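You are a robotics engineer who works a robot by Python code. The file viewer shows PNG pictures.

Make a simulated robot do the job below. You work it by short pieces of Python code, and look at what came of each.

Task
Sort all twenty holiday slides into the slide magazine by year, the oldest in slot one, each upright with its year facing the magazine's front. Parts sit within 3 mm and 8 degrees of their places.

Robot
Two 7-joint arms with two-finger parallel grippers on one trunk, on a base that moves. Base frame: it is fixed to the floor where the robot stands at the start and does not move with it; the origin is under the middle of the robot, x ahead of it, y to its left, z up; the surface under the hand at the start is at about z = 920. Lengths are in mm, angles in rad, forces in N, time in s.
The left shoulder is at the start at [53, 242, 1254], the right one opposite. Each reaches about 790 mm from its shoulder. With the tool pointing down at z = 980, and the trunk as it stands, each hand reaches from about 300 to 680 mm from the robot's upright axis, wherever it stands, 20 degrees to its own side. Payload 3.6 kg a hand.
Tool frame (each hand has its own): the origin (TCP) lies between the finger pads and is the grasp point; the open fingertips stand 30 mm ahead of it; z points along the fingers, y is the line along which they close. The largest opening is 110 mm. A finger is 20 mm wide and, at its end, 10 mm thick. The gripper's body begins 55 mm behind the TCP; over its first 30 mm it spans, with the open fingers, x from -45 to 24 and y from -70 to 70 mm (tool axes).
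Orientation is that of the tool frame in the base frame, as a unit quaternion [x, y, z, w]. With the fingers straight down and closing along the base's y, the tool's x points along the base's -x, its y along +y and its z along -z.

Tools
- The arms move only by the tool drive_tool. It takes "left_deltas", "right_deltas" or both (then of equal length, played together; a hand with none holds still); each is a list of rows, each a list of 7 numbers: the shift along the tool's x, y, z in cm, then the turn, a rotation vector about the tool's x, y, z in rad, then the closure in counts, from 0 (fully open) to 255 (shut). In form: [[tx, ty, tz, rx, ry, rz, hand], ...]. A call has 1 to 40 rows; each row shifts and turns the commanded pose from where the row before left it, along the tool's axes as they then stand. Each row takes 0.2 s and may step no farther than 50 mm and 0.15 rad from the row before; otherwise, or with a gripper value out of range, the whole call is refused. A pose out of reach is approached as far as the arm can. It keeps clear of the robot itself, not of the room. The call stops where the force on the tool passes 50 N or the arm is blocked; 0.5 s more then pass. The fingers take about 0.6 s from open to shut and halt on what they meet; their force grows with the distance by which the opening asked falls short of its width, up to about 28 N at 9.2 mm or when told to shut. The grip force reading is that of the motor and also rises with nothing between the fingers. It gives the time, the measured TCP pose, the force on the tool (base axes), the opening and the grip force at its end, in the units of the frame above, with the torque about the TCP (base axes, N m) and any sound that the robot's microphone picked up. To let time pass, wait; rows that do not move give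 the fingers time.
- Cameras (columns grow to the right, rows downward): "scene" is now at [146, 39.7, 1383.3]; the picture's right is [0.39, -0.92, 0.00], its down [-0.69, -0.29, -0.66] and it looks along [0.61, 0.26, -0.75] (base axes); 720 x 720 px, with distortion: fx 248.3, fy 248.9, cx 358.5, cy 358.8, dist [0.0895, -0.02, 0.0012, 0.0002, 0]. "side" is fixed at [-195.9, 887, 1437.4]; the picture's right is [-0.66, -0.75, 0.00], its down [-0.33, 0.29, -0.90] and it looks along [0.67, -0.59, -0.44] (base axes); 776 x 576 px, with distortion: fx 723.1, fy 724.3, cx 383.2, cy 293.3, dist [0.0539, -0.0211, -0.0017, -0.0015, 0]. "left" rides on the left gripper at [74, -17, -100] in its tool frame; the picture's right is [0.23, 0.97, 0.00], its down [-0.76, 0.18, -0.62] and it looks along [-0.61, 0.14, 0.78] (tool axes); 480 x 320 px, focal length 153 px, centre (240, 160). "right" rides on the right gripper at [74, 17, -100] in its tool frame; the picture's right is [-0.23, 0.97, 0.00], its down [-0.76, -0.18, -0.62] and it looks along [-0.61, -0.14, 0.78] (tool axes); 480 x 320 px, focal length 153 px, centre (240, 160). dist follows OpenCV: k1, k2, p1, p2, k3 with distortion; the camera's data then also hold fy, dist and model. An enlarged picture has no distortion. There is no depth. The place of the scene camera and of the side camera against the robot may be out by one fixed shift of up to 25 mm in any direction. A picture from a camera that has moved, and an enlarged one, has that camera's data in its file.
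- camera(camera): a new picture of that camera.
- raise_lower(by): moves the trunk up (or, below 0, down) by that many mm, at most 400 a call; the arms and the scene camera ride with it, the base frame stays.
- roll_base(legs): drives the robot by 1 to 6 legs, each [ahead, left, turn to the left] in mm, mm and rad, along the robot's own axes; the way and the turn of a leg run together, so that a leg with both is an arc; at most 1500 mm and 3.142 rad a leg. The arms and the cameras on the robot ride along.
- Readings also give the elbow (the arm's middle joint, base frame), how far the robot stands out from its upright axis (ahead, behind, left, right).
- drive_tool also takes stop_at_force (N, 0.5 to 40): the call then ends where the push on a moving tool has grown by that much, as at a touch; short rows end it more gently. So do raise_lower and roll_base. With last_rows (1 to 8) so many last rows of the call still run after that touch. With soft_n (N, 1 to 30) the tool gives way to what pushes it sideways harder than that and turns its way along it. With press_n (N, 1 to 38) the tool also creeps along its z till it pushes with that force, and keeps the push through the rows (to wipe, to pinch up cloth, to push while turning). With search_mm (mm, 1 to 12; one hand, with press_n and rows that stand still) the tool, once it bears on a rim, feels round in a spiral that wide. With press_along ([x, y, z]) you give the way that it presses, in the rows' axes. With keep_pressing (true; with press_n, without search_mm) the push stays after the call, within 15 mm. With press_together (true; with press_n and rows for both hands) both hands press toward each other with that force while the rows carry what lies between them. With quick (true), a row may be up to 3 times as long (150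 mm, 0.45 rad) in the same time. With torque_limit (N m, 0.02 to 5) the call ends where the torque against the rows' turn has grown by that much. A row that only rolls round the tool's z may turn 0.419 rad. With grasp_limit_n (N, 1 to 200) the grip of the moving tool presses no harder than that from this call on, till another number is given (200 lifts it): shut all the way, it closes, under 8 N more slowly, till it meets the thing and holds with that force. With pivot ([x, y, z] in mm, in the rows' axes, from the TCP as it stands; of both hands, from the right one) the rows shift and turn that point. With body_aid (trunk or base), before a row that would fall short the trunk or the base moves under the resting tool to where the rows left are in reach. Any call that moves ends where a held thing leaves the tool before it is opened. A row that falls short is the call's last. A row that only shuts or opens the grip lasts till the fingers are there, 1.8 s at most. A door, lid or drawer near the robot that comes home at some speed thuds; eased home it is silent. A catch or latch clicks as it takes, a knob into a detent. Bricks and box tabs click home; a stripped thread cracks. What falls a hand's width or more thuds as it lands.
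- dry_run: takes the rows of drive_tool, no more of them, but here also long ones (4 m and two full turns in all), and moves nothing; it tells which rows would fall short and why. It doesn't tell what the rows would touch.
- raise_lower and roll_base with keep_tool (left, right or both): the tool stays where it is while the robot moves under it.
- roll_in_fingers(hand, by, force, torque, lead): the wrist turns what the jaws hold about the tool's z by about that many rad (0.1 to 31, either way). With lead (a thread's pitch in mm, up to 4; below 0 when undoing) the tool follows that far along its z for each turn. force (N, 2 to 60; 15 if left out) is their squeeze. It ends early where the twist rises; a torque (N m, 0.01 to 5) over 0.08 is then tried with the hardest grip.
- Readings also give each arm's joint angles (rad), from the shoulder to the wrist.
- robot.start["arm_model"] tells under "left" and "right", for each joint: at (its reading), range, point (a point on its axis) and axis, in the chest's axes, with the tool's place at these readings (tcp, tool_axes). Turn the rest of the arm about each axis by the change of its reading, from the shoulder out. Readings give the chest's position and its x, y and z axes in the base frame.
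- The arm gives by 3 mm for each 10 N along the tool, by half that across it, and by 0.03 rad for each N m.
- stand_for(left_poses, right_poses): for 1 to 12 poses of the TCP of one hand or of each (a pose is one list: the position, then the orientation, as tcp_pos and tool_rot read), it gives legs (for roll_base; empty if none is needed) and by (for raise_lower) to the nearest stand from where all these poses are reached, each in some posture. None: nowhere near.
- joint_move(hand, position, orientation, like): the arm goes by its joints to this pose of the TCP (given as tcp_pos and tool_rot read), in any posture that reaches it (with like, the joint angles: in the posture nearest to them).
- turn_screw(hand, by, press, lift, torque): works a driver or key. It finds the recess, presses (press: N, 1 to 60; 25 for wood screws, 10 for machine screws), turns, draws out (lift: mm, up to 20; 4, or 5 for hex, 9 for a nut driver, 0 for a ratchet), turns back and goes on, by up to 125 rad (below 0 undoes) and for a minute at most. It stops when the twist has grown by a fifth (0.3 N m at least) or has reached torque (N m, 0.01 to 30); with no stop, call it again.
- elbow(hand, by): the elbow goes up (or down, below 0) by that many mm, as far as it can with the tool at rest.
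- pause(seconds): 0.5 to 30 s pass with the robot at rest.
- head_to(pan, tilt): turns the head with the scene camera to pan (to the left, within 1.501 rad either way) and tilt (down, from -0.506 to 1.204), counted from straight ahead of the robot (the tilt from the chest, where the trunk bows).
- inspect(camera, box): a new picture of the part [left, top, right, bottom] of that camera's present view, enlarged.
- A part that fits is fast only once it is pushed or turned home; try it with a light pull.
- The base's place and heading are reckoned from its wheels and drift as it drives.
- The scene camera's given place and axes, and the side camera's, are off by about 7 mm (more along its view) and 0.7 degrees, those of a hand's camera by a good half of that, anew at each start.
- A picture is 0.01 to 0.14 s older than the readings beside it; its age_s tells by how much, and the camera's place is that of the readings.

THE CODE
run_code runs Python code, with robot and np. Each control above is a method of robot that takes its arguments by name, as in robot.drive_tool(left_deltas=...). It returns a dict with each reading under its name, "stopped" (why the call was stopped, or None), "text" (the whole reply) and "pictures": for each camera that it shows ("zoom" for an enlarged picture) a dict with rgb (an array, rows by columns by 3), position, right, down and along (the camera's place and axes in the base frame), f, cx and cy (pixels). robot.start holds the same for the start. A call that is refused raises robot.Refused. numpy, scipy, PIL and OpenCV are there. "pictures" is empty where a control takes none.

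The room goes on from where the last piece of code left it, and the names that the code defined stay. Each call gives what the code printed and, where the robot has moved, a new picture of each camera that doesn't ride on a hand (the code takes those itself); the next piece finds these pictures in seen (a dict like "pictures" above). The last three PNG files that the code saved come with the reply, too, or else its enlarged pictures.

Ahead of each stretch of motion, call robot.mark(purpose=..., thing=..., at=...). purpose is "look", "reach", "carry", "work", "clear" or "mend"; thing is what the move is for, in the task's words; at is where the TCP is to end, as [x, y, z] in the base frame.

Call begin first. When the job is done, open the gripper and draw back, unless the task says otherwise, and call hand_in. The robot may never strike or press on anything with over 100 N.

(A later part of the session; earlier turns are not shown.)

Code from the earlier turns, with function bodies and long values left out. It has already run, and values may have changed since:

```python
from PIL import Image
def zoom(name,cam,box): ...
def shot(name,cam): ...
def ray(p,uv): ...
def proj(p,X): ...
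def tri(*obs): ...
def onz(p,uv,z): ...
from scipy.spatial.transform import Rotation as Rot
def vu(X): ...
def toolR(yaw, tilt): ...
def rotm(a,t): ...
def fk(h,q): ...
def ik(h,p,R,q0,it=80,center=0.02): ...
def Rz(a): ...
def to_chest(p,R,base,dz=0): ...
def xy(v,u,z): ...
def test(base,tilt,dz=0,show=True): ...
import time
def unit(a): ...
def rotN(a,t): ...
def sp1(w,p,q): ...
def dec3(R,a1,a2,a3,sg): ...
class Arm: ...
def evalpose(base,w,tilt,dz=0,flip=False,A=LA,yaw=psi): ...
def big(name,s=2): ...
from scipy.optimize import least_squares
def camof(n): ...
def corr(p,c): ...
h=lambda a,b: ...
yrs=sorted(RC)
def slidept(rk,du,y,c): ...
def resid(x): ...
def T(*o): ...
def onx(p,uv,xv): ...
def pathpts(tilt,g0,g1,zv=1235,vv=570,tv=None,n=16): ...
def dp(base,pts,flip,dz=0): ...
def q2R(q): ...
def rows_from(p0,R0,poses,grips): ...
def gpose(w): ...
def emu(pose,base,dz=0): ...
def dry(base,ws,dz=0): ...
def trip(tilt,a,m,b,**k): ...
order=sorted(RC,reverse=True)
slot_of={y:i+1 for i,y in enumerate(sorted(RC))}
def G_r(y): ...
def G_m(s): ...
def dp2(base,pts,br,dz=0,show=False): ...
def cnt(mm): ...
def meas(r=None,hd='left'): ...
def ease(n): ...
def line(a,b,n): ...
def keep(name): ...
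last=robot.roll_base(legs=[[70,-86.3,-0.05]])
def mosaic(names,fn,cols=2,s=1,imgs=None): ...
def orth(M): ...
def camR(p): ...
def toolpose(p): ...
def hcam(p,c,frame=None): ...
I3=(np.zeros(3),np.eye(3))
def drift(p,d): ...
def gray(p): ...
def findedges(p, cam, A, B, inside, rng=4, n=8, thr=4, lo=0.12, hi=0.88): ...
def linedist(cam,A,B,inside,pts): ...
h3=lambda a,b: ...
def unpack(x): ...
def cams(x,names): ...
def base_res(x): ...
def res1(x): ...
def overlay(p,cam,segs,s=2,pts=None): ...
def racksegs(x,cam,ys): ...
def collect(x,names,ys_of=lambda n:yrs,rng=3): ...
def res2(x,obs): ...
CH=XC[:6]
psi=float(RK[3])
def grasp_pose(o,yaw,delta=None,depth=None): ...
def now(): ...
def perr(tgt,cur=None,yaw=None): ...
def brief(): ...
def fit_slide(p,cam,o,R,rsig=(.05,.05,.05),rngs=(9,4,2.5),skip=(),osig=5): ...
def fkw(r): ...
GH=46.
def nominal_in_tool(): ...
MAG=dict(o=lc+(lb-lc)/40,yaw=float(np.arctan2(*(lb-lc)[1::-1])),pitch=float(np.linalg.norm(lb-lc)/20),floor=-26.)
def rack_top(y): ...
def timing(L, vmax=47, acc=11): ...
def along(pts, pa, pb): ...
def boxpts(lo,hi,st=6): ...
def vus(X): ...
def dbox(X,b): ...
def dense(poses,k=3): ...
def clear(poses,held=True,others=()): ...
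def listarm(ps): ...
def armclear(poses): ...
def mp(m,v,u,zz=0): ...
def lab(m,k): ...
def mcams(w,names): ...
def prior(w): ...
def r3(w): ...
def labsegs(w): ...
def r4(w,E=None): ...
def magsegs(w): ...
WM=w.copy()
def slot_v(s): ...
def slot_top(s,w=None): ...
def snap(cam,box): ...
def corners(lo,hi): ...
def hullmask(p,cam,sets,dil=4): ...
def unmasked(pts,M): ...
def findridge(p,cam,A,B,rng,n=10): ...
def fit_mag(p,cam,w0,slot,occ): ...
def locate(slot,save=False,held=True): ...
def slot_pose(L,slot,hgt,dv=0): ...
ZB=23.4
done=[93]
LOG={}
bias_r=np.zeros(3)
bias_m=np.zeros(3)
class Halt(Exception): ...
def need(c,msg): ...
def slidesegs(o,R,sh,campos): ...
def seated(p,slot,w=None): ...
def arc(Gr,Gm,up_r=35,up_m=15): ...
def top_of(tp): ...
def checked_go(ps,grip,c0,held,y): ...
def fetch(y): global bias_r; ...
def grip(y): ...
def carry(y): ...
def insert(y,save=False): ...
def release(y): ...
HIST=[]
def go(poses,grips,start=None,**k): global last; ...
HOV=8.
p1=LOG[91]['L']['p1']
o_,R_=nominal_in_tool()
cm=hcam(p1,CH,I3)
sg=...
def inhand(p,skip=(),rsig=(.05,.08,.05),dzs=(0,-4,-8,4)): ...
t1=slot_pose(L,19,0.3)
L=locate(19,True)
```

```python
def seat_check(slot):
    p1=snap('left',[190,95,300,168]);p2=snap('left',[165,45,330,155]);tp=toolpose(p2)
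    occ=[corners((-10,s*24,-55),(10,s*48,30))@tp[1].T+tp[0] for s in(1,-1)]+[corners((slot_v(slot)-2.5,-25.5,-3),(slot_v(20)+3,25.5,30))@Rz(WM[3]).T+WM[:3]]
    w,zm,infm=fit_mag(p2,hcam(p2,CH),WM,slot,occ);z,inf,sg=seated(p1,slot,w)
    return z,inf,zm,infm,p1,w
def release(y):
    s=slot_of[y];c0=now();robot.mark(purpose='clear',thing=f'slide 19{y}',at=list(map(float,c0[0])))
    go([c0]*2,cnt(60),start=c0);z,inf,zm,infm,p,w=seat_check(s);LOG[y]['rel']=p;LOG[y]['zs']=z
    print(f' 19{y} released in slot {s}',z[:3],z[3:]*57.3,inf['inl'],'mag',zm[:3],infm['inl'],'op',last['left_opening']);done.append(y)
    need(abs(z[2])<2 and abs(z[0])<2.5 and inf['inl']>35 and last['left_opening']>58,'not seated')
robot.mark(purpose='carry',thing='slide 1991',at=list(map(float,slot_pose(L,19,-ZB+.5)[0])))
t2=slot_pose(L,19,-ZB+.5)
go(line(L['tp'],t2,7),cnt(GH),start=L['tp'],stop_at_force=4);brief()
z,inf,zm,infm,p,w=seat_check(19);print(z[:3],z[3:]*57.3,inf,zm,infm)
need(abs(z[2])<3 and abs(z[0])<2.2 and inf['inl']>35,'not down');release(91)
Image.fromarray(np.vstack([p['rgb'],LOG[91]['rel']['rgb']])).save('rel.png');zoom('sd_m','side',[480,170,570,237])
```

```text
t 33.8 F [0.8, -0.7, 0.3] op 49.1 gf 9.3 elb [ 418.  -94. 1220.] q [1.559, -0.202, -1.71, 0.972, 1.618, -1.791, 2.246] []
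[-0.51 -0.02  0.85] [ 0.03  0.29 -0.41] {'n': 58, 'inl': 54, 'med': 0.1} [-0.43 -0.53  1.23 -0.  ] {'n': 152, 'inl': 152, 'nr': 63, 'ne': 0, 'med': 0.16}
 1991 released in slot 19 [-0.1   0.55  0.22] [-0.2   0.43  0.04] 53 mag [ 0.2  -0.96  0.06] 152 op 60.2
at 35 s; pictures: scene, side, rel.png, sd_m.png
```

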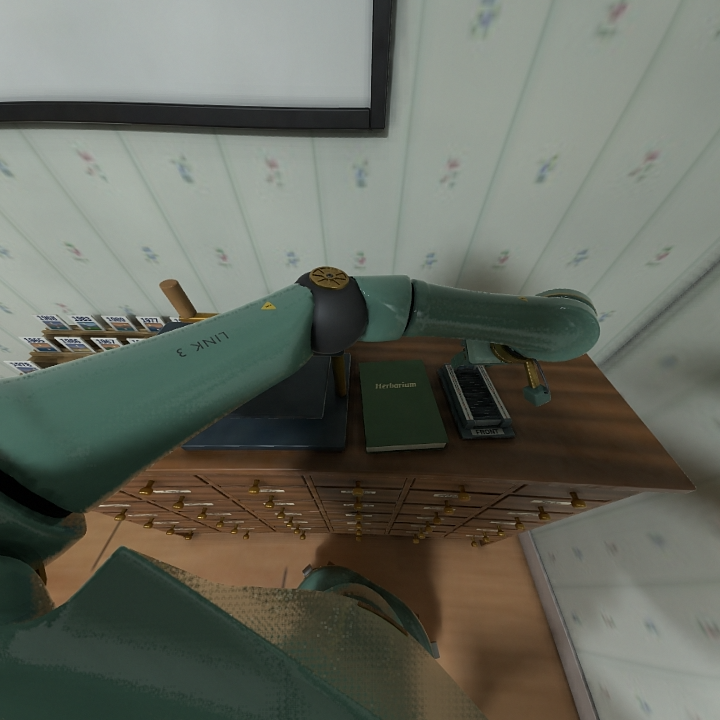

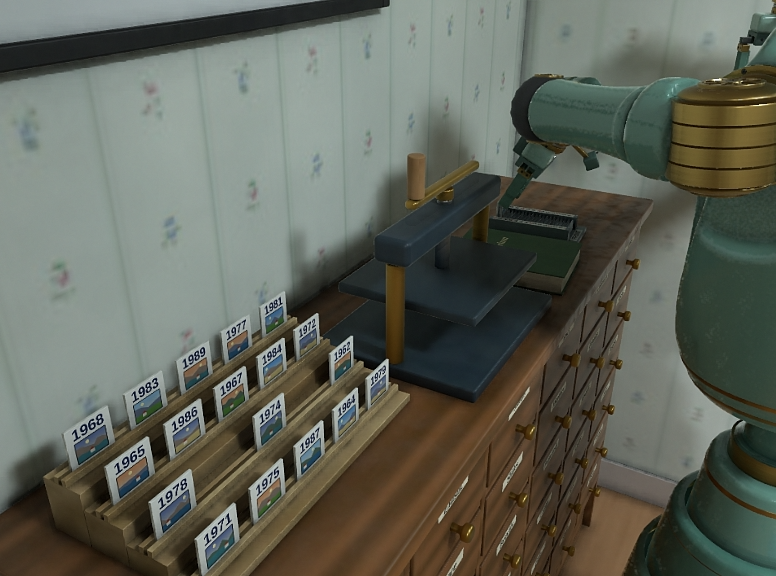

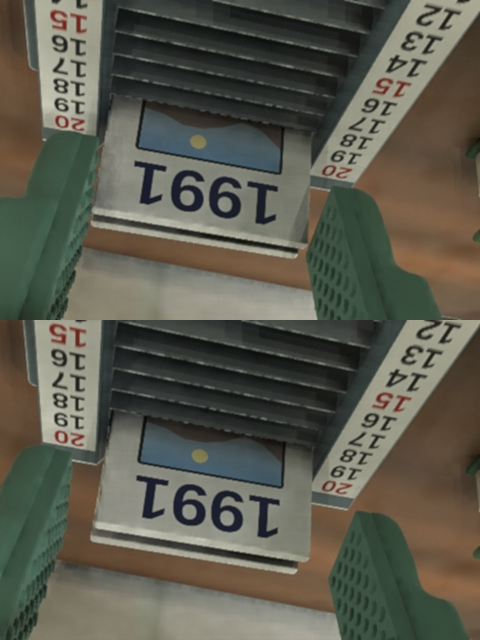

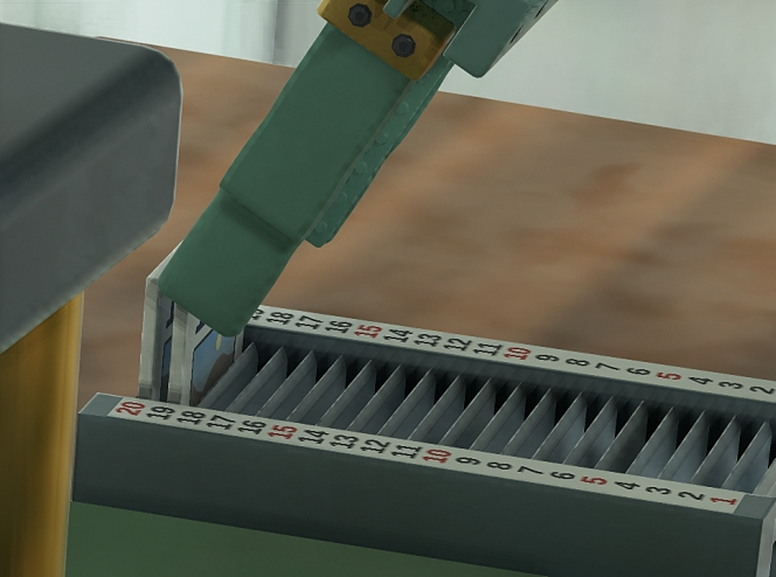

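```python
fetch(89);grip(89)
def lift(y,hh=12,n=5):
    c0=now();robot.mark(purpose='carry',thing=f'slide 19{y}',at=list(map(float,grasp_pose(slot_top(slot_of[y]),WM[3])[0])))
    go(line(c0,(c0[0]+[0,0,hh],c0[1]),n),cnt(GH),start=c0);brief()
    p=snap('left',[190,95,300,168]);z,inf,sg=inhand(p);print(' lifted',z[:3],z[3:]*57.3,inf);LOG[y]['lift']=p;LOG[y]['zg']=z
lift(89)
Image.fromarray(np.vstack([LOG[89]['grip']['rgb'],LOG[89]['lift']['rgb']])).save('g.png')
# dead reckoning of the commanded pose against the readings
p,R=HIST[0]['start']
for H in HIST:
    for r in H['rows']:p=p+R@np.array(r[:3])*10;R=R@Rot.from_rotvec(r[3:6]).as_matrix()
    print(len(H['rows']),*perr((p,R),H['end']),perr((p,R),H['rd'])[0])
```

```text
-- 1989 reach
t 41.2 F [0.7, 0.0, 0.7] op 60.2 gf 0.1 elb [ 233.  406. 1221.] q [1.963, 1.861, -1.861, 1.576, 1.81, -1.314, 0.478] []
 arrival [-0.39  0.21 -3.11] [ 0.01 -0.15 -0.2 ]
 in rack [ 1.05 -0.04 -2.02] [-0.07  0.18 -0.25] {'n': 79, 'inl': 79, 'med': 0.06}
 off before shutting [-1.44  0.25 -1.09]
t 42.3 F [0.2, -0.6, 0.5] op 49.3 gf 8.6 elb [ 235.  403. 1224.] q [1.96, 1.857, -1.859, 1.576, 1.805, -1.314, 0.49] []
 gripped [-0.11 -0.21  0.67] [-0.25  0.18 -0.82] {'n': 81, 'inl': 75, 'med': 0.13}
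t 43.6 F [0.6, -0.3, 0.0] op 49.3 gf 8.7 elb [ 233.  406. 1225.] q [1.957, 1.855, -1.82, 1.58, 1.822, -1.358, 0.506] []
 lifted [-0.03 -0.27  0.6 ] [-0.07 -0.16 -0.5 ] {'n': 90, 'inl': 86, 'med': 0.1}
26 [ 0.47 -0.28  1.6 ] [ 0.22  0.17 -0.14] [-2.44 -1.43 -0.81]
4 [-0.5  -0.79 -1.23] [-0.1   0.34 -0.12] [ 0.01 -0.05 -0.69]
7 [-1.04 -1.24  0.87] [ 0.26  0.51 -0.1 ] [-1.51 -0.19 -0.56]
2 [ 0.24 -1.18  0.59] [ 0.17  0.47 -0.14] [-0.65 -0.47 -1.26]
27 [ 2.08 -1.25 -0.75] [ 0.18  0.32 -0.34] [-0.24 -1.09 -1.49]
4 [ 0.6  -0.55 -0.98] [0.12 0.17 0.05] [ 0.38 -1.33 -1.09]
5 [ 0.11 -1.3  -1.33] [0.15 0.2  0.18] [-0.44 -1.39 -1.49]
at 44 s; pictures: scene, side, g.png
```

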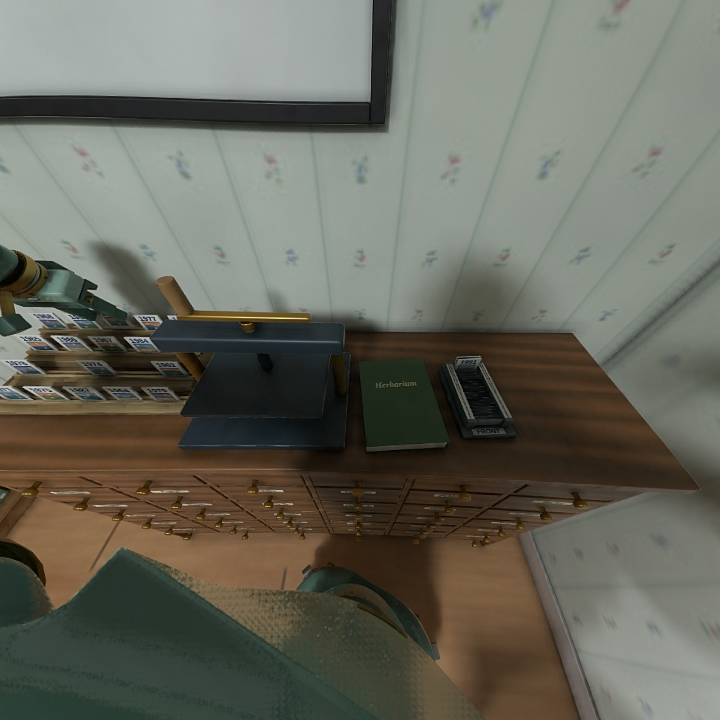

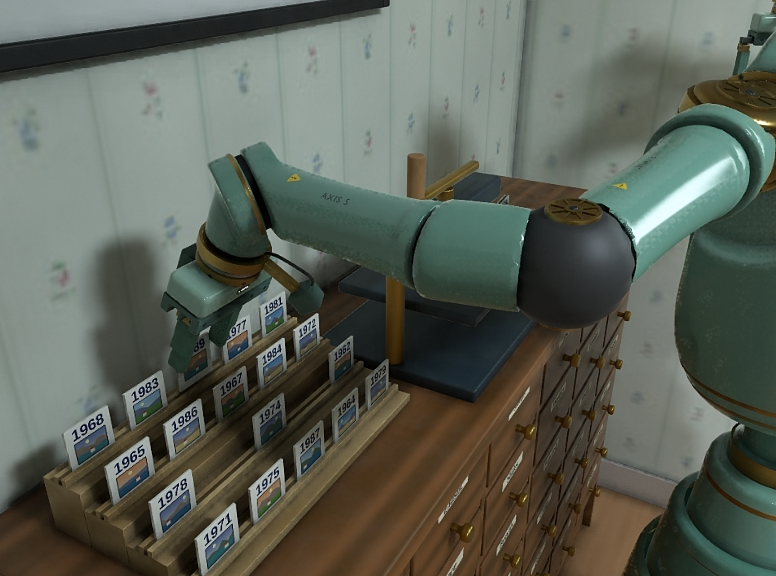

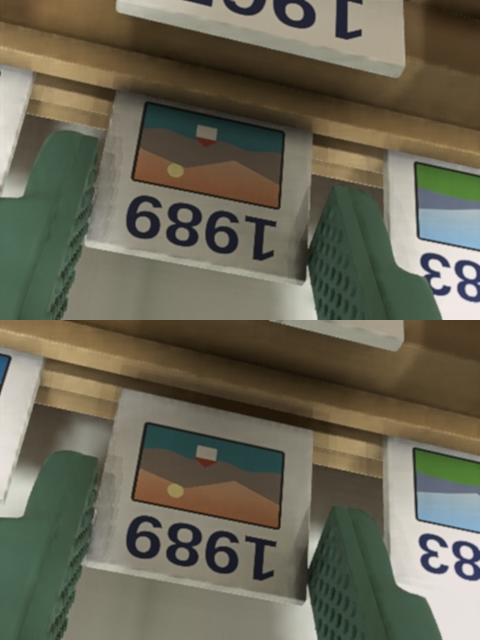

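```python
H0=0
def cmd_pose():
    # commanded pose: dead reckoning since the last stop, its start fitted to all readings since
    Hs=HIST[H0:];p=np.zeros(3);R=np.eye(3);rel=[(p,R)];ob=[(Hs[0]['start'],Hs[0]['start'])]
    for H in Hs:
        for r in H['rows']:p=p+R@np.array(r[:3])*10;R=R@Rot.from_rotvec(r[3:6]).as_matrix()
        rel.append((p,R));ob.append((H['end'],H['rd']))
    rel=rel[-24:];ob=ob[-24:];p0,R0=Hs[0]['start']
    def f(z):
        Rz_=Rot.from_rotvec(z[3:]).as_matrix()@R0;r=[]
        for (p,R),(a,b) in zip(rel,ob):
            X=p0+z[:3]+Rz_@p;r+=list((X-(a[0]+b[0])/2)/.7)+list(Rot.from_matrix(Rz_@R@a[1].T).as_rotvec()/.003)
        return np.array(r)
    z=least_squares(f,np.zeros(6),x_scale=[1,1,1,.002,.002,.002]).x;Rz_=Rot.from_rotvec(z[3:]).as_matrix()@R0
    c=(p0+z[:3]+Rz_@rel[-1][0],Rz_@rel[-1][1]);e=perr(c)
    need(np.abs(e[0]).max()<3.5 and np.abs(e[1]).max()<1,f'commanded pose lost {e}')
    return c
def carry(y):
    s=slot_of[y];c0=cmd_pose();o_,R_=nominal_in_tool();z=LOG[y]['zg']
    hv=slot_pose(dict(w=WM,ot=o_+R_@z[:3],Rt=R_),s,HOV,-1.5);hv=(hv[0]-Rz(WM[3])@bias_m,hv[1])
    ps=along(arc(top_of(c0),top_of(hv),up_r=25),c0,hv)
    robot.mark(purpose='carry',thing=f'slide 19{y}',at=list(map(float,grasp_pose(slot_top(s),WM[3])[0])))
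    checked_go(ps,cnt(GH),c0,True,y);brief();print(' arrival',*perr(hv,yaw=WM[3]))
HOV=12.
carry(89);L=locate(18,True)
```

```text
t 49.1 F [0.0, 0.4, 0.0] op 49.3 gf 9.0 elb [ 427.  -85. 1225.] q [1.583, -0.166, -1.611, 1.044, 1.665, -1.89, 2.292] []
 arrival [-0.8  -0.62  1.44] [ 0.08 -0.29  0.01]
 in hand [ 0.24 -0.2  -6.05] [ 0.08 -0.08 -0.35] {'n': 93, 'inl': 91, 'med': 0.06} 
 magazine [-0.97 -0.84  1.15] 0.04 {'n': 138, 'inl': 138, 'nr': 57, 'ne': 10, 'med': 0.16} 
 slide bottom from slot mouth [-0.65  0.47  5.73] angles [ 0.15 -0.36 -0.37]
at 49 s; pictures: scene, side, loc.png
```

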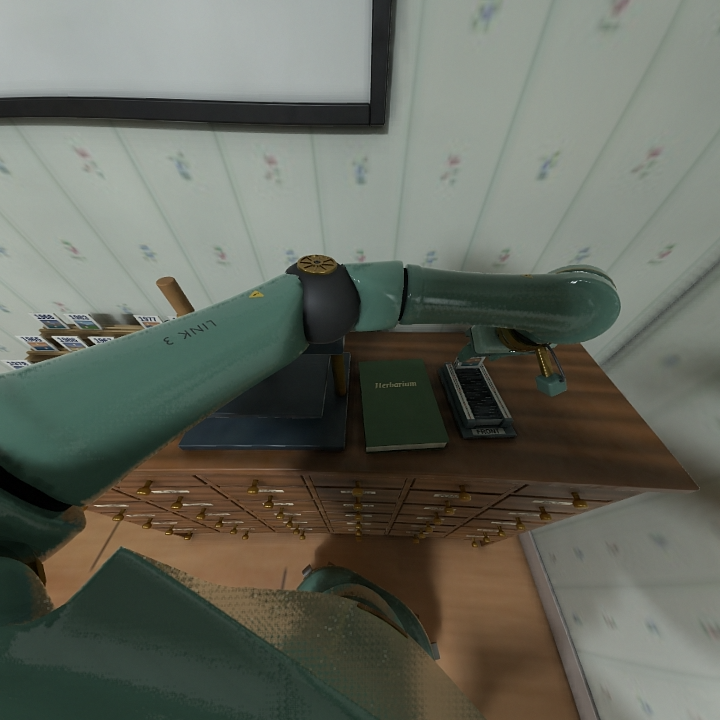

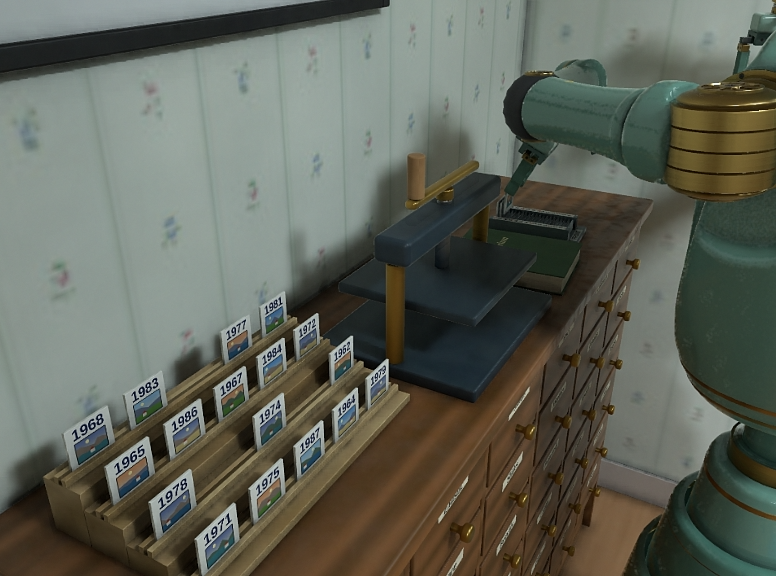

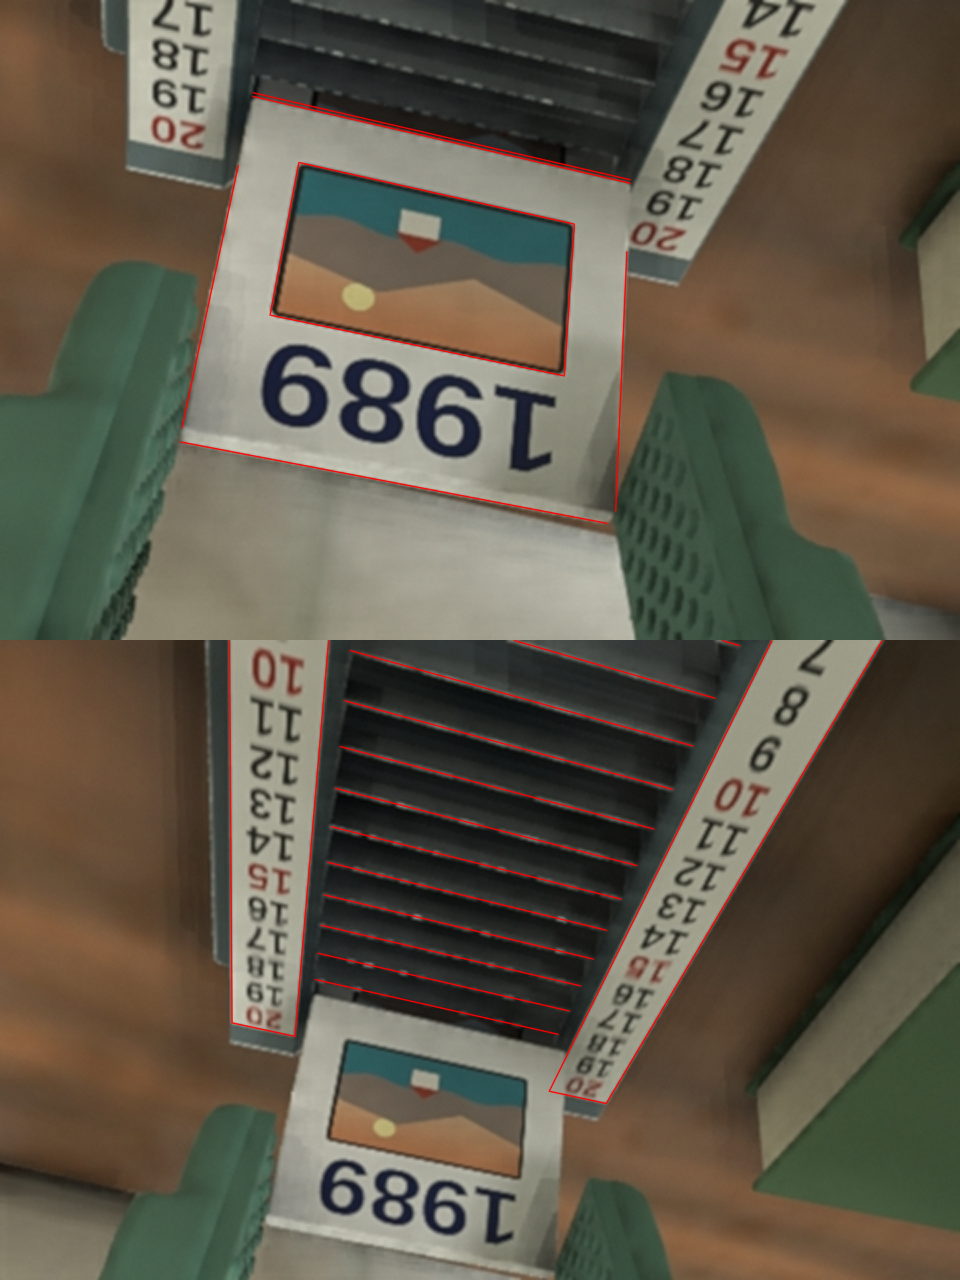

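```python
def insert(y,save=False,L=None):
    s=slot_of[y];L=L or locate(s,save);LOG[y]['L']=L
    need(L['inf']['inl']>66 and L['infm']['inl']>40 and L['infm']['inl']>.8*L['infm']['n'],'poor view')
    need(np.abs(L['zm'][:3]).max()<3 and abs(L['zm'][3])<.012,'magazine moved?')
    need(np.abs(L['z'][3:]).max()<.06,'slide turned in the fingers')
    need(np.abs(L['b'][:2]).max()<6 and L['b'][2]>2.5,'hover off')
    h0=L['b'][2];h1=-ZB+.6;a=L['tp'];t0=slot_pose(L,s,h0);rv=Rot.from_matrix(a[1].T@t0[1]).as_rotvec();ps=[]
    n=int(np.ceil((h0-h1)/4.9))+2;v=np.ones(n);v[0]=.35;v[1]=.75;v[-2]=.7;v[-1]=.25
    for f,k in zip(np.cumsum(v)/v.sum(),[.45,.9]+[1]*n):
        ps.append((a[0]+(t0[0]-a[0])*k+[0,0,(h1-h0)*f],a[1]@Rot.from_rotvec(rv*k).as_matrix()))
    go(ps,cnt(GH),start=a,stop_at_force=4);brief()
    z,inf,zm,infm,p,w=seat_check(s);LOG[y]['in']=p
    print(' lowered: from seat',z[:3],z[3:]*57.3,inf['inl'],'mag',zm[:3],infm['inl'])
    need(not last['stopped'] and abs(z[2])<3 and abs(z[0])<2.2 and inf['inl']>35,'not down in its slot')
print([len(H['rows']) for H in HIST])
insert(89,L=L);release(89)
Image.fromarray(np.vstack([LOG[89]['in']['rgb'],LOG[89]['rel']['rgb']])).save('rel.png')
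```

```text
[26, 4, 7, 2, 27, 4, 5, 26]
t 51.2 F [-0.9, 0.6, -0.2] op 49.3 gf 8.7 elb [ 422.  -89. 1205.] q [1.529, -0.18, -1.628, 0.997, 1.607, -1.833, 2.26] []
 lowered: from seat [ 0.54 -0.08  0.31] [ 0.12  1.11 -0.15] 50 mag [-0.85 -0.38  0.1 ] 152
 1989 released in slot 18 [-0.28  0.11  0.16] [-0.17  0.43 -0.07] 55 mag [-0.85 -0.34  0.07] 150 op 60.0
at 52 s; pictures: scene, side, rel.png
```

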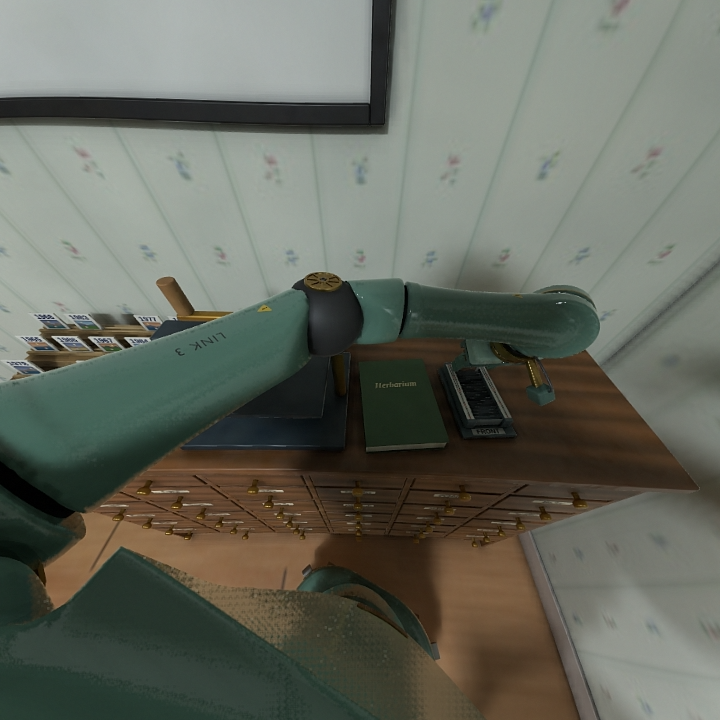

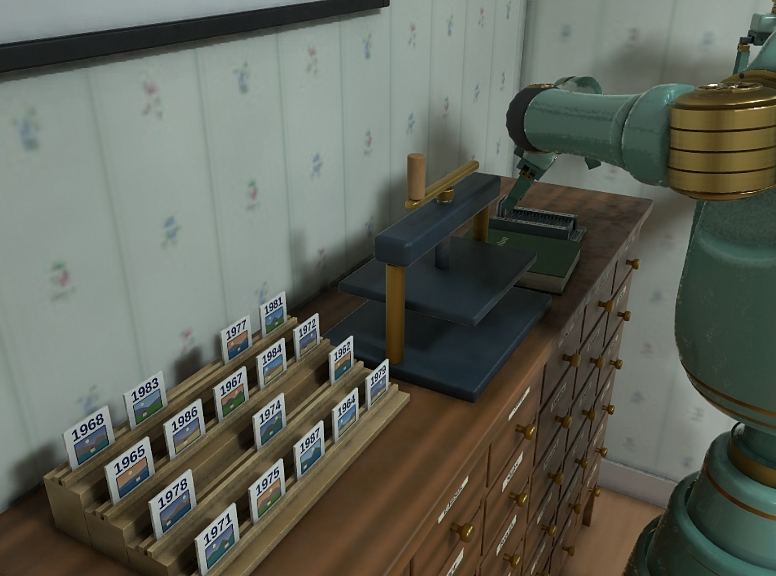

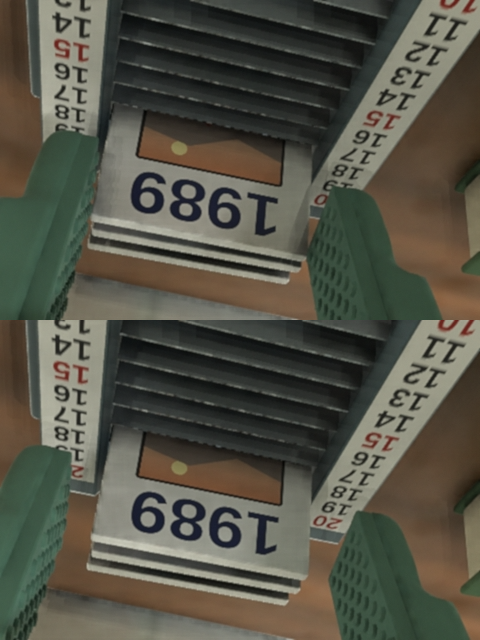

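```python
GH=41.;DELTA=4.0;DEPTH=11.;HOV=15.
o_,R_=nominal_in_tool();SLIDE=boxpts((-1.5,-25,-50),(1.5,25,0))@R_.T+o_
def fetch(y):
    c0=cmd_pose();Gr=rack_top(y);g=grasp_pose(Gr,psi);g=(g[0]-Rz(psi)@bias_r,g[1])
    ps=along(arc(Gr,top_of(c0))[::-1],c0,g)
    robot.mark(purpose='reach',thing=f'slide 19{y}',at=list(map(float,g[0])))
    checked_go(ps,cnt(60),c0,False,y);print(f'-- 19{y} reach',len(ps));brief();print(' arrival',*perr(g))
def grip(y):
    p=snap('left',[180,95,300,175]);c0=toolpose(p);o=rack_top(y)
    z,inf,sg=fit_slide(p,hcam(p,CH),o,Rz(psi),rsig=(.005,.01,.01),skip=(7,));print(' in rack',z[:3],z[3:]*57.3,inf)
    need(inf['inl']>60 and np.abs(z[:3]).max()<3.5,'slide not where expected')
    g=grasp_pose(o+Rz(psi)@z[:3],psi);e=perr(g,c0)[0];print(' off before shutting',e);need(np.abs(e).max()<5,'far off')
    go([g]*4,[cnt(60),cnt(54),cnt(GH),cnt(GH)],start=c0);brief()
    p=snap('left',[190,95,300,168]);z,inf,sg=inhand(p,skip=(7,));print(' gripped',z[:3],z[3:]*57.3,inf);LOG[y]=dict(grip=p,zg=z,off=e)
    need(46<last['left_opening']<50.4 and last['left_grip_force']>12,'bad grip')
    need(inf['inl']>60 and -1.3<z[0]<1.3 and abs(z[2])<2.5,'slide badly placed in the fingers')
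def carry(y):
    s=slot_of[y];c0=cmd_pose();o_,R_=nominal_in_tool();z=LOG[y]['zg']
    hv=slot_pose(dict(w=WM,ot=o_+R_@z[:3],Rt=R_),s,HOV,-1.5);hv=(hv[0]-Rz(WM[3])@bias_m,hv[1])
    ps=along(arc(top_of(c0),top_of(hv),up_r=35),c0,hv)
    robot.mark(purpose='carry',thing=f'slide 19{y}',at=list(map(float,grasp_pose(slot_top(s),WM[3])[0])))
    checked_go(ps,cnt(GH),c0,True,y);print(' carry',len(ps));brief();print(' arrival',*perr(hv,yaw=WM[3]))
fetch(87);grip(87);carry(87);L=locate(17,True)
```

```text
-- 1987 reach 28
t 58.1 F [0.5, 0.2, -1.0] op 60.0 gf 0.1 elb [ 103.  357. 1084.] q [2.414, 2.484, -1.955, 1.993, 1.655, -1.744, 0.456] []
 arrival [-1.61 -0.48  1.39] [0.06 0.   0.12]
 in rack [-1.25 -0.6  -0.18] [-0.11 -0.14  0.01] {'n': 84, 'inl': 84, 'med': 0.11}
 off before shutting [-0.36  0.12  1.57]
t 59.4 F [0.4, -0.3, 0.7] op 49.0 gf 22.5 elb [  99.  360. 1093.] q [2.368, 2.466, -1.96, 1.99, 1.648, -1.689, 0.45] []
 gripped [-0.03 -0.19  0.61] [-0.35  0.21 -0.35] {'n': 82, 'inl': 73, 'med': 0.14}
 carry 28
t 65.5 F [0.5, 0.4, -0.5] op 49.0 gf 22.1 elb [ 426.  -82. 1206.] q [1.524, -0.162, -1.501, 1.07, 1.613, -1.997, 2.323] []
 arrival [0.59 0.64 2.3 ] [-0.01 -0.02 -0.11]
 in hand [ 0.12 -0.02  0.52] [-0.62  0.39 -0.71] {'n': 92, 'inl': 79, 'med': 0.17} 
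 magazine [-0.31 -0.6   1.32] -0.07 {'n': 143, 'inl': 143, 'nr': 55, 'ne': 8, 'med': 0.17} 
 slide bottom from slot mouth [-0.78  0.83 15.91] angles [-0.63  0.37 -0.76]
at 65 s; pictures: scene, side, loc.png
```

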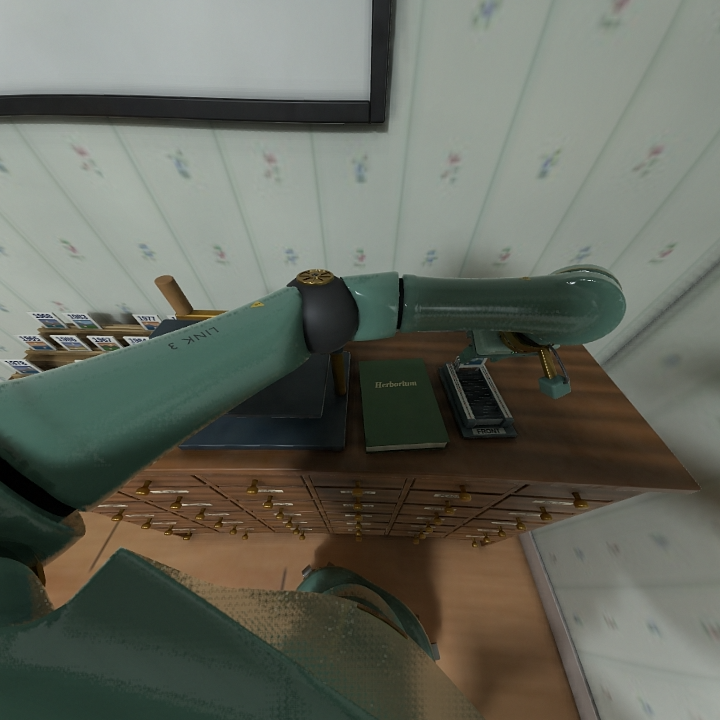

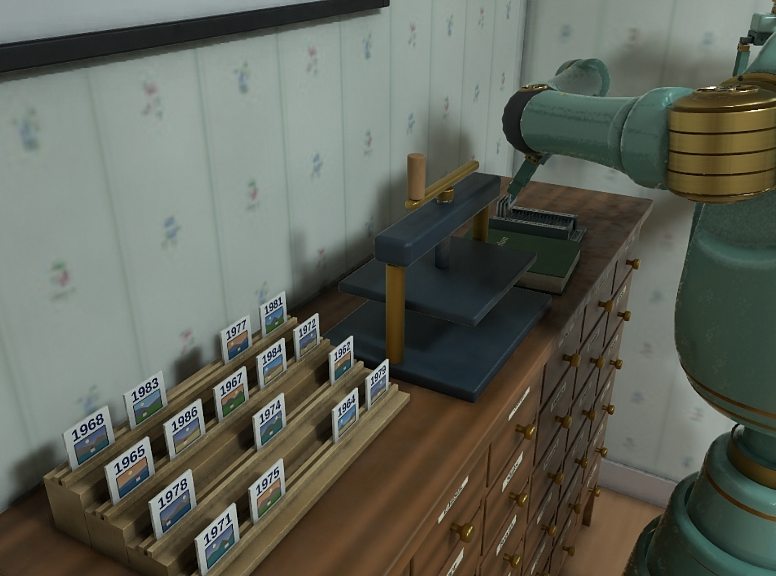

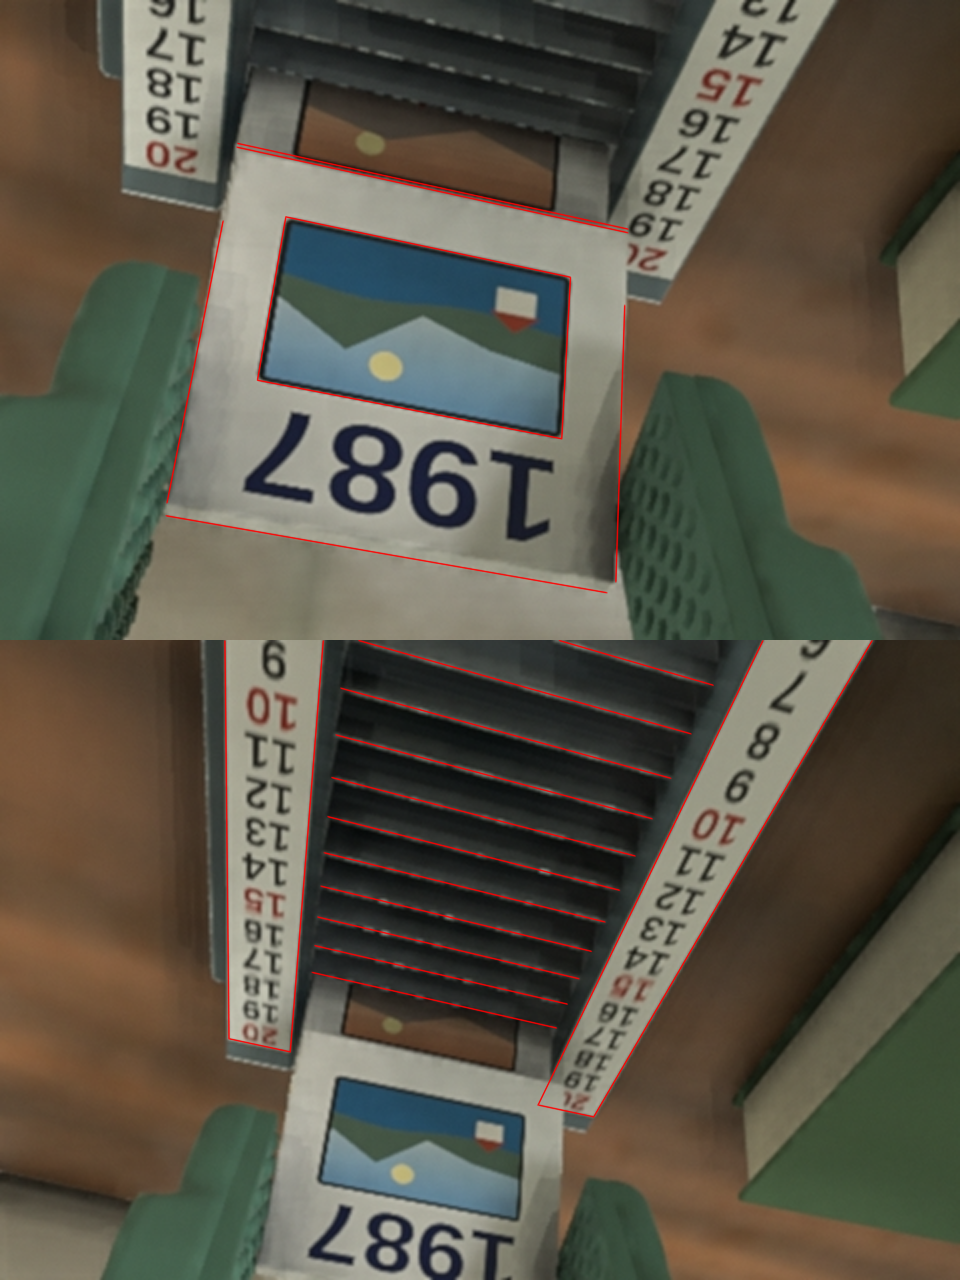

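```python
print(last['chest position'],last['chest axes'],last['trunk travel left (down, up)'],last['robot x, y, heading'])
insert(87,L=L);zoom('sd_m','side',[480,170,570,237]);release(87)
Image.fromarray(np.vstack([LOG[87]['in']['rgb'],LOG[87]['rel']['rgb']])).save('rel.png')
print(last['chest position'])
for y in(86,68,62):
    Gr=rack_top(y);Gm=slot_top(slot_of[y])
    ps=along(arc(Gr,Gm),grasp_pose(Gr,psi),grasp_pose(Gm,MAG['yaw']));print(y,len(ps),armclear(ps),clear(ps))
```

```text
[103.3, -91.8, 1248.4] [[0.9942, -0.0458, -0.0978], [0.046, 0.9989, 0.0002], [0.0977, -0.0047, 0.9952]] [-363.0, 400.0] [67.5, -86.2, -0.047]
t 67.7 F [-0.9, 1.5, -0.1] op 49.0 gf 22.4 elb [ 416.  -89. 1186.] q [1.457, -0.195, -1.536, 0.995, 1.524, -1.918, 2.286] []
 lowered: from seat [ 0.23 -0.75  1.15] [0.07 0.58 0.06] 48 mag [ 0.46 -0.78 -0.4 ] 163
 1987 released in slot 17 [0.36 0.66 0.06] [-0.34  1.41 -0.2 ] 46 mag [-0.48  0.78  0.01] 165 op 59.7
[103.4, -91.9, 1248.4]
86 29 {'knob': (84, -162, [486, 93, 1280]), 'bar': (72, -367, [406, -88, 1148]), 'lever': (67, -317, [438, -61, 1192])} {'bar': 70, 'knob': 49, 'lever': 65, 'press': 224, 'platen': 150, 'post': 102, 'book': 37, 'wall': 111}
68 30 {'knob': (91, -128, [483, 128, 1291]), 'bar': (78, -373, [402, -94, 1149]), 'lever': (87, -348, [424, -83, 1193])} {'bar': 61, 'knob': 51, 'lever': 57, 'press': 225, 'platen': 149, 'post': 109, 'book': 43, 'wall': 62}
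62 27 {'knob': (96, -142, [483, 116, 1296]), 'bar': (83, -376, [395, -99, 1145]), 'lever': (99, -351, [424, -87, 1213])} {'bar': 8, 'knob': 39, 'lever': 54, 'press': 46, 'platen': 51, 'post': 19, 'book': 45, 'wall': 114}
at 69 s; pictures: scene, side, sd_m.png, rel.png
```

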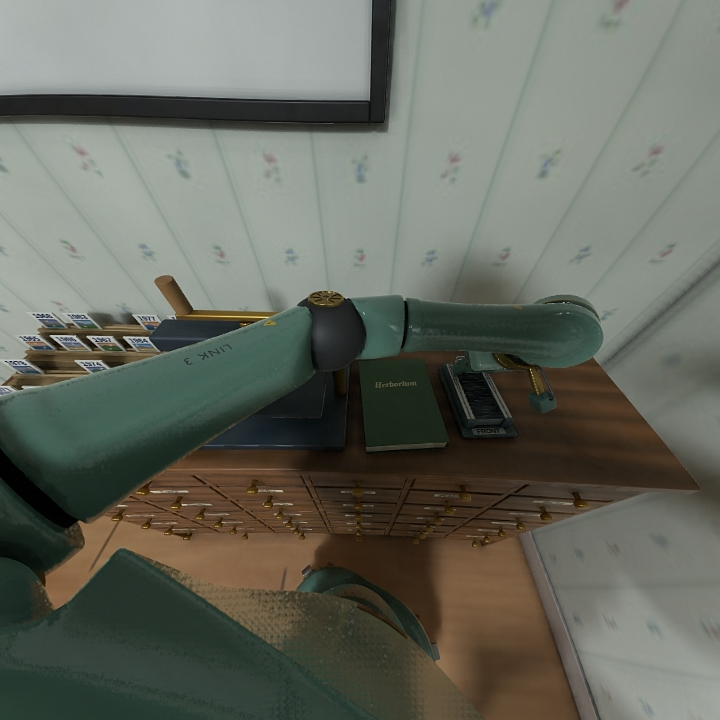

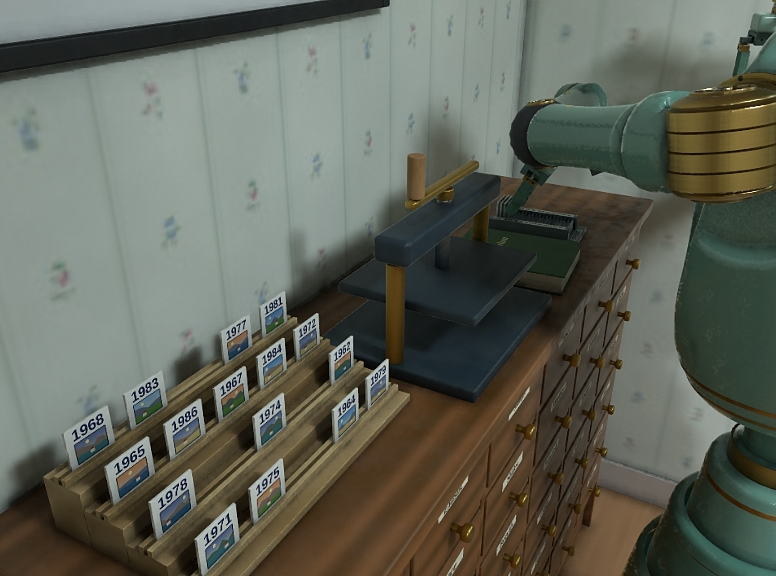

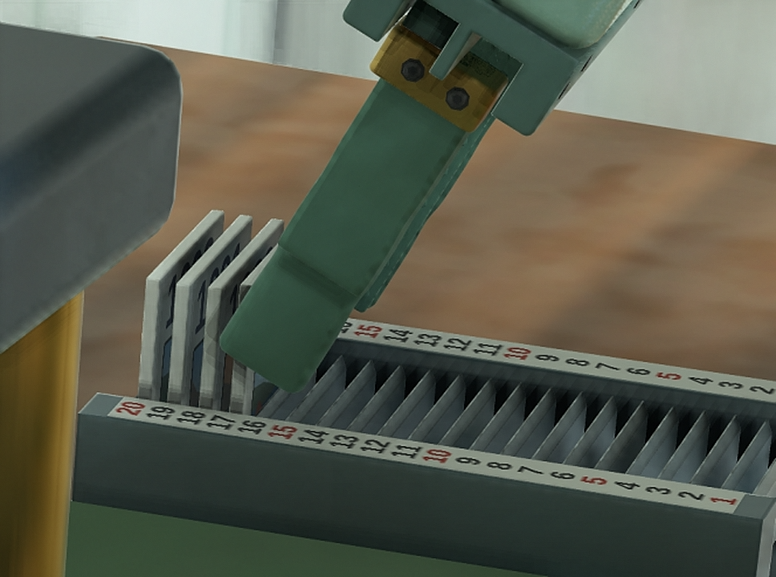

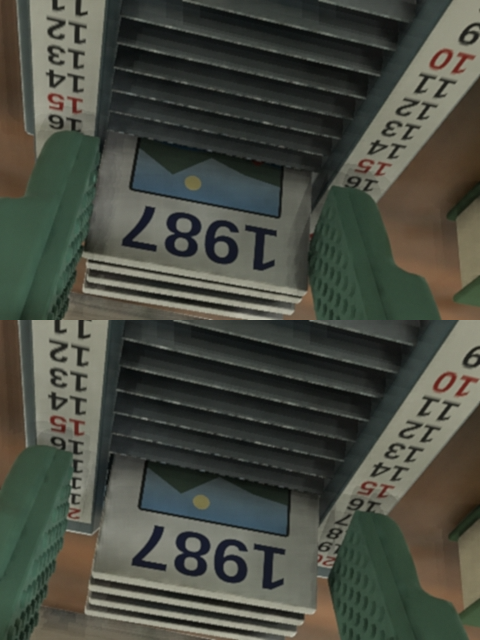

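```python
def checked_go(ps,grip,c0,held,y):
    others=[k for k in yrs if k not in done and k!=y];d=clear(ps,held,others)
    need(d['bar']>5 and d['knob']>20 and d['lever']>20 and d.get('slides',9)>3,f'clearance {d}')
    a=armclear(ps);need(isinstance(a,dict) and min(v[0] for v in a.values())>60,f'arm clearance {a}')
    t=robot.dry_run(left_deltas=rows_from(*c0,ps,[grip]*len(ps)))['text'];need(t.startswith('every'),t)
    go(ps,grip,start=c0);need(not last['stopped'],'stopped')
def brief():print(' t',last['t'],'F',last['left_force'],'op',last['left_opening'],'gf',last['left_grip_force'],'elb',vu(last['left_elbow']).round(),'chest z',last['chest position'][2],*[l for l in last['text'].split('\n') if 'sound' in l or 'heard' in l or 'short' in l])
def cycle(y):
    need(y==order[len(done)],'out of order')
    fetch(y);grip(y);carry(y);insert(y);release(y)
def sheet(ys):mosaic(None,'sheet.png',cols=2,imgs=[np.rot90(LOG[y][k]['rgb'],2) for y in ys for k in('grip','rel') if y in LOG and k in LOG[y]])
t0=time.time()
try:
    for y in(86,84,83):cycle(y)
finally:sheet((86,84,83));print(time.time()-t0)
```

```text
-- 1986 reach 29
 t 74.8 F [-0.7, 0.0, -0.7] op 59.7 gf 0.1 elb [ 193.  409. 1205.] chest z 1246.9
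 arrival [1.64 0.78 0.01] [ 0.13 -0.21 -0.02]
 in rack [ 0.77  0.89 -1.15] [-0.07  0.07 -0.2 ] {'n': 84, 'inl': 84, 'med': 0.1}
 off before shutting [ 0.87 -0.11  1.15]
 t 75.8 F [-0.3, 0.4, 0.5] op 48.9 gf 23.0 elb [ 198.  410. 1205.] chest z 1246.9
 gripped [ 0.05 -0.23 -0.51] [-0.2   0.46 -0.16] {'n': 80, 'inl': 77, 'med': 0.15}
 carry 28
 t 81.8 F [-0.6, -0.2, -0.1] op 48.9 gf 22.1 elb [ 422.  -86. 1211.] chest z 1250.0
 arrival [0.14 0.42 0.37] [ 0.11 -0.41 -0.14]
 in hand [ 0.21 -0.13 -0.63] [-0.37  0.44 -0.15] {'n': 89, 'inl': 82, 'med': 0.1} 
 magazine [-0.21  0.01 -0.33] -0.08 {'n': 154, 'inl': 154, 'nr': 55, 'ne': 7, 'med': 0.15} 
 slide bottom from slot mouth [-0.94  0.26 15.7 ] angles [-0.26  0.04 -0.22]
 t 84.1 F [-0.4, 0.1, 0.1] op 48.9 gf 22.4 elb [ 417.  -88. 1187.] chest z 1250.0
 lowered: from seat [ 0.71 -0.34  0.4 ] [-0.29  1.6  -0.52] 51 mag [-0.76  0.32  0.11] 166
 1986 released in slot 16 [ 0.62 -0.38 -0.04] [-0.17  1.43 -0.28] 52 mag [-0.81  0.31  0.05] 166 op 60.0
-- 1984 reach 26
 t 90.8 F [0.4, 0.1, -0.3] op 60.0 gf 0.0 elb [ 196.  411. 1228.] chest z 1247.1
 arrival [ 0.05 -0.9   1.1 ] [ 0.1  -0.11  0.04]
 in rack [-0.48 -0.33 -1.23] [-0.09  0.22 -0.06] {'n': 84, 'inl': 84, 'med': 0.07}
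 off before shutting [ 0.53 -0.58  2.32]
 t 92.1 F [0.5, -0.4, 0.2] op 49.3 gf 22.1 elb [ 196.  412. 1228.] chest z 1246.2
 gripped [-0.08 -0.1   0.38] [-0.43  0.38 -0.45] {'n': 84, 'inl': 79, 'med': 0.16}
 carry 26
 t 97.5 F [0.5, 0.8, 0.7] op 49.3 gf 22.4 elb [ 424.  -87. 1211.] chest z 1249.6
 arrival [ 1.4  -1.8   2.01] [-0.01 -0.3  -0.17]
 in hand [ 0.1  -0.11  0.19] [-0.4   0.33 -0.25] {'n': 80, 'inl': 74, 'med': 0.09} 
 magazine [-0.42 -0.74  1.02] -0.07 {'n': 159, 'inl': 159, 'nr': 54, 'ne': 5, 'med': 0.17} 
 slide bottom from slot mouth [ 0.53 -1.48 15.91] angles [-0.4   0.03 -0.36]
STOPPED stopped in row 8 (left hand): the force on the tool changed by as much as was asked; the commanded pose now lies on the row's line, as far along as the tool got
 t 99.5 F [1.8, -1.4, 1.1] op 49.3 gf 22.6 elb [ 424.  -85. 1200.] chest z 1249.6
 lowered: from seat [-1.05  0.54  1.48] [ 0.04 -0.3   0.21] 27 mag [ 0.05 -0.51  0.07] 176
58.352237701416016
Traceback (most recent call last):
  File "code45", line 14, in <module>
    for y in(86,84,83):cycle(y)
                       ~~~~~^^^
  File "code45", line 10, in cycle
    fetch(y);grip(y);carry(y);insert(y);release(y)
                              ~~~~~~^^^
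  File "code42", line 14, in insert
    need(not last['stopped'] and abs(z[2])<3 and abs(z[0])<2.2 and inf['inl']>35,'not down in its slot')
    ~~~~^^^^^^^^^^^^^^^^^^^^^^^^^^^^^^^^^^^^^^^^^^^^^^^^^^^^^^^^^^^^^^^^^^^^^^^^^^^^^^^^^^^^^^^^^^^^^^^^
  File "code35", line 4, in need
    if not c:raise Halt(msg)
             ^^^^^^^^^^^^^^^
Halt: not down in its slot
at 100 s; pictures: scene, side, sheet.png
```

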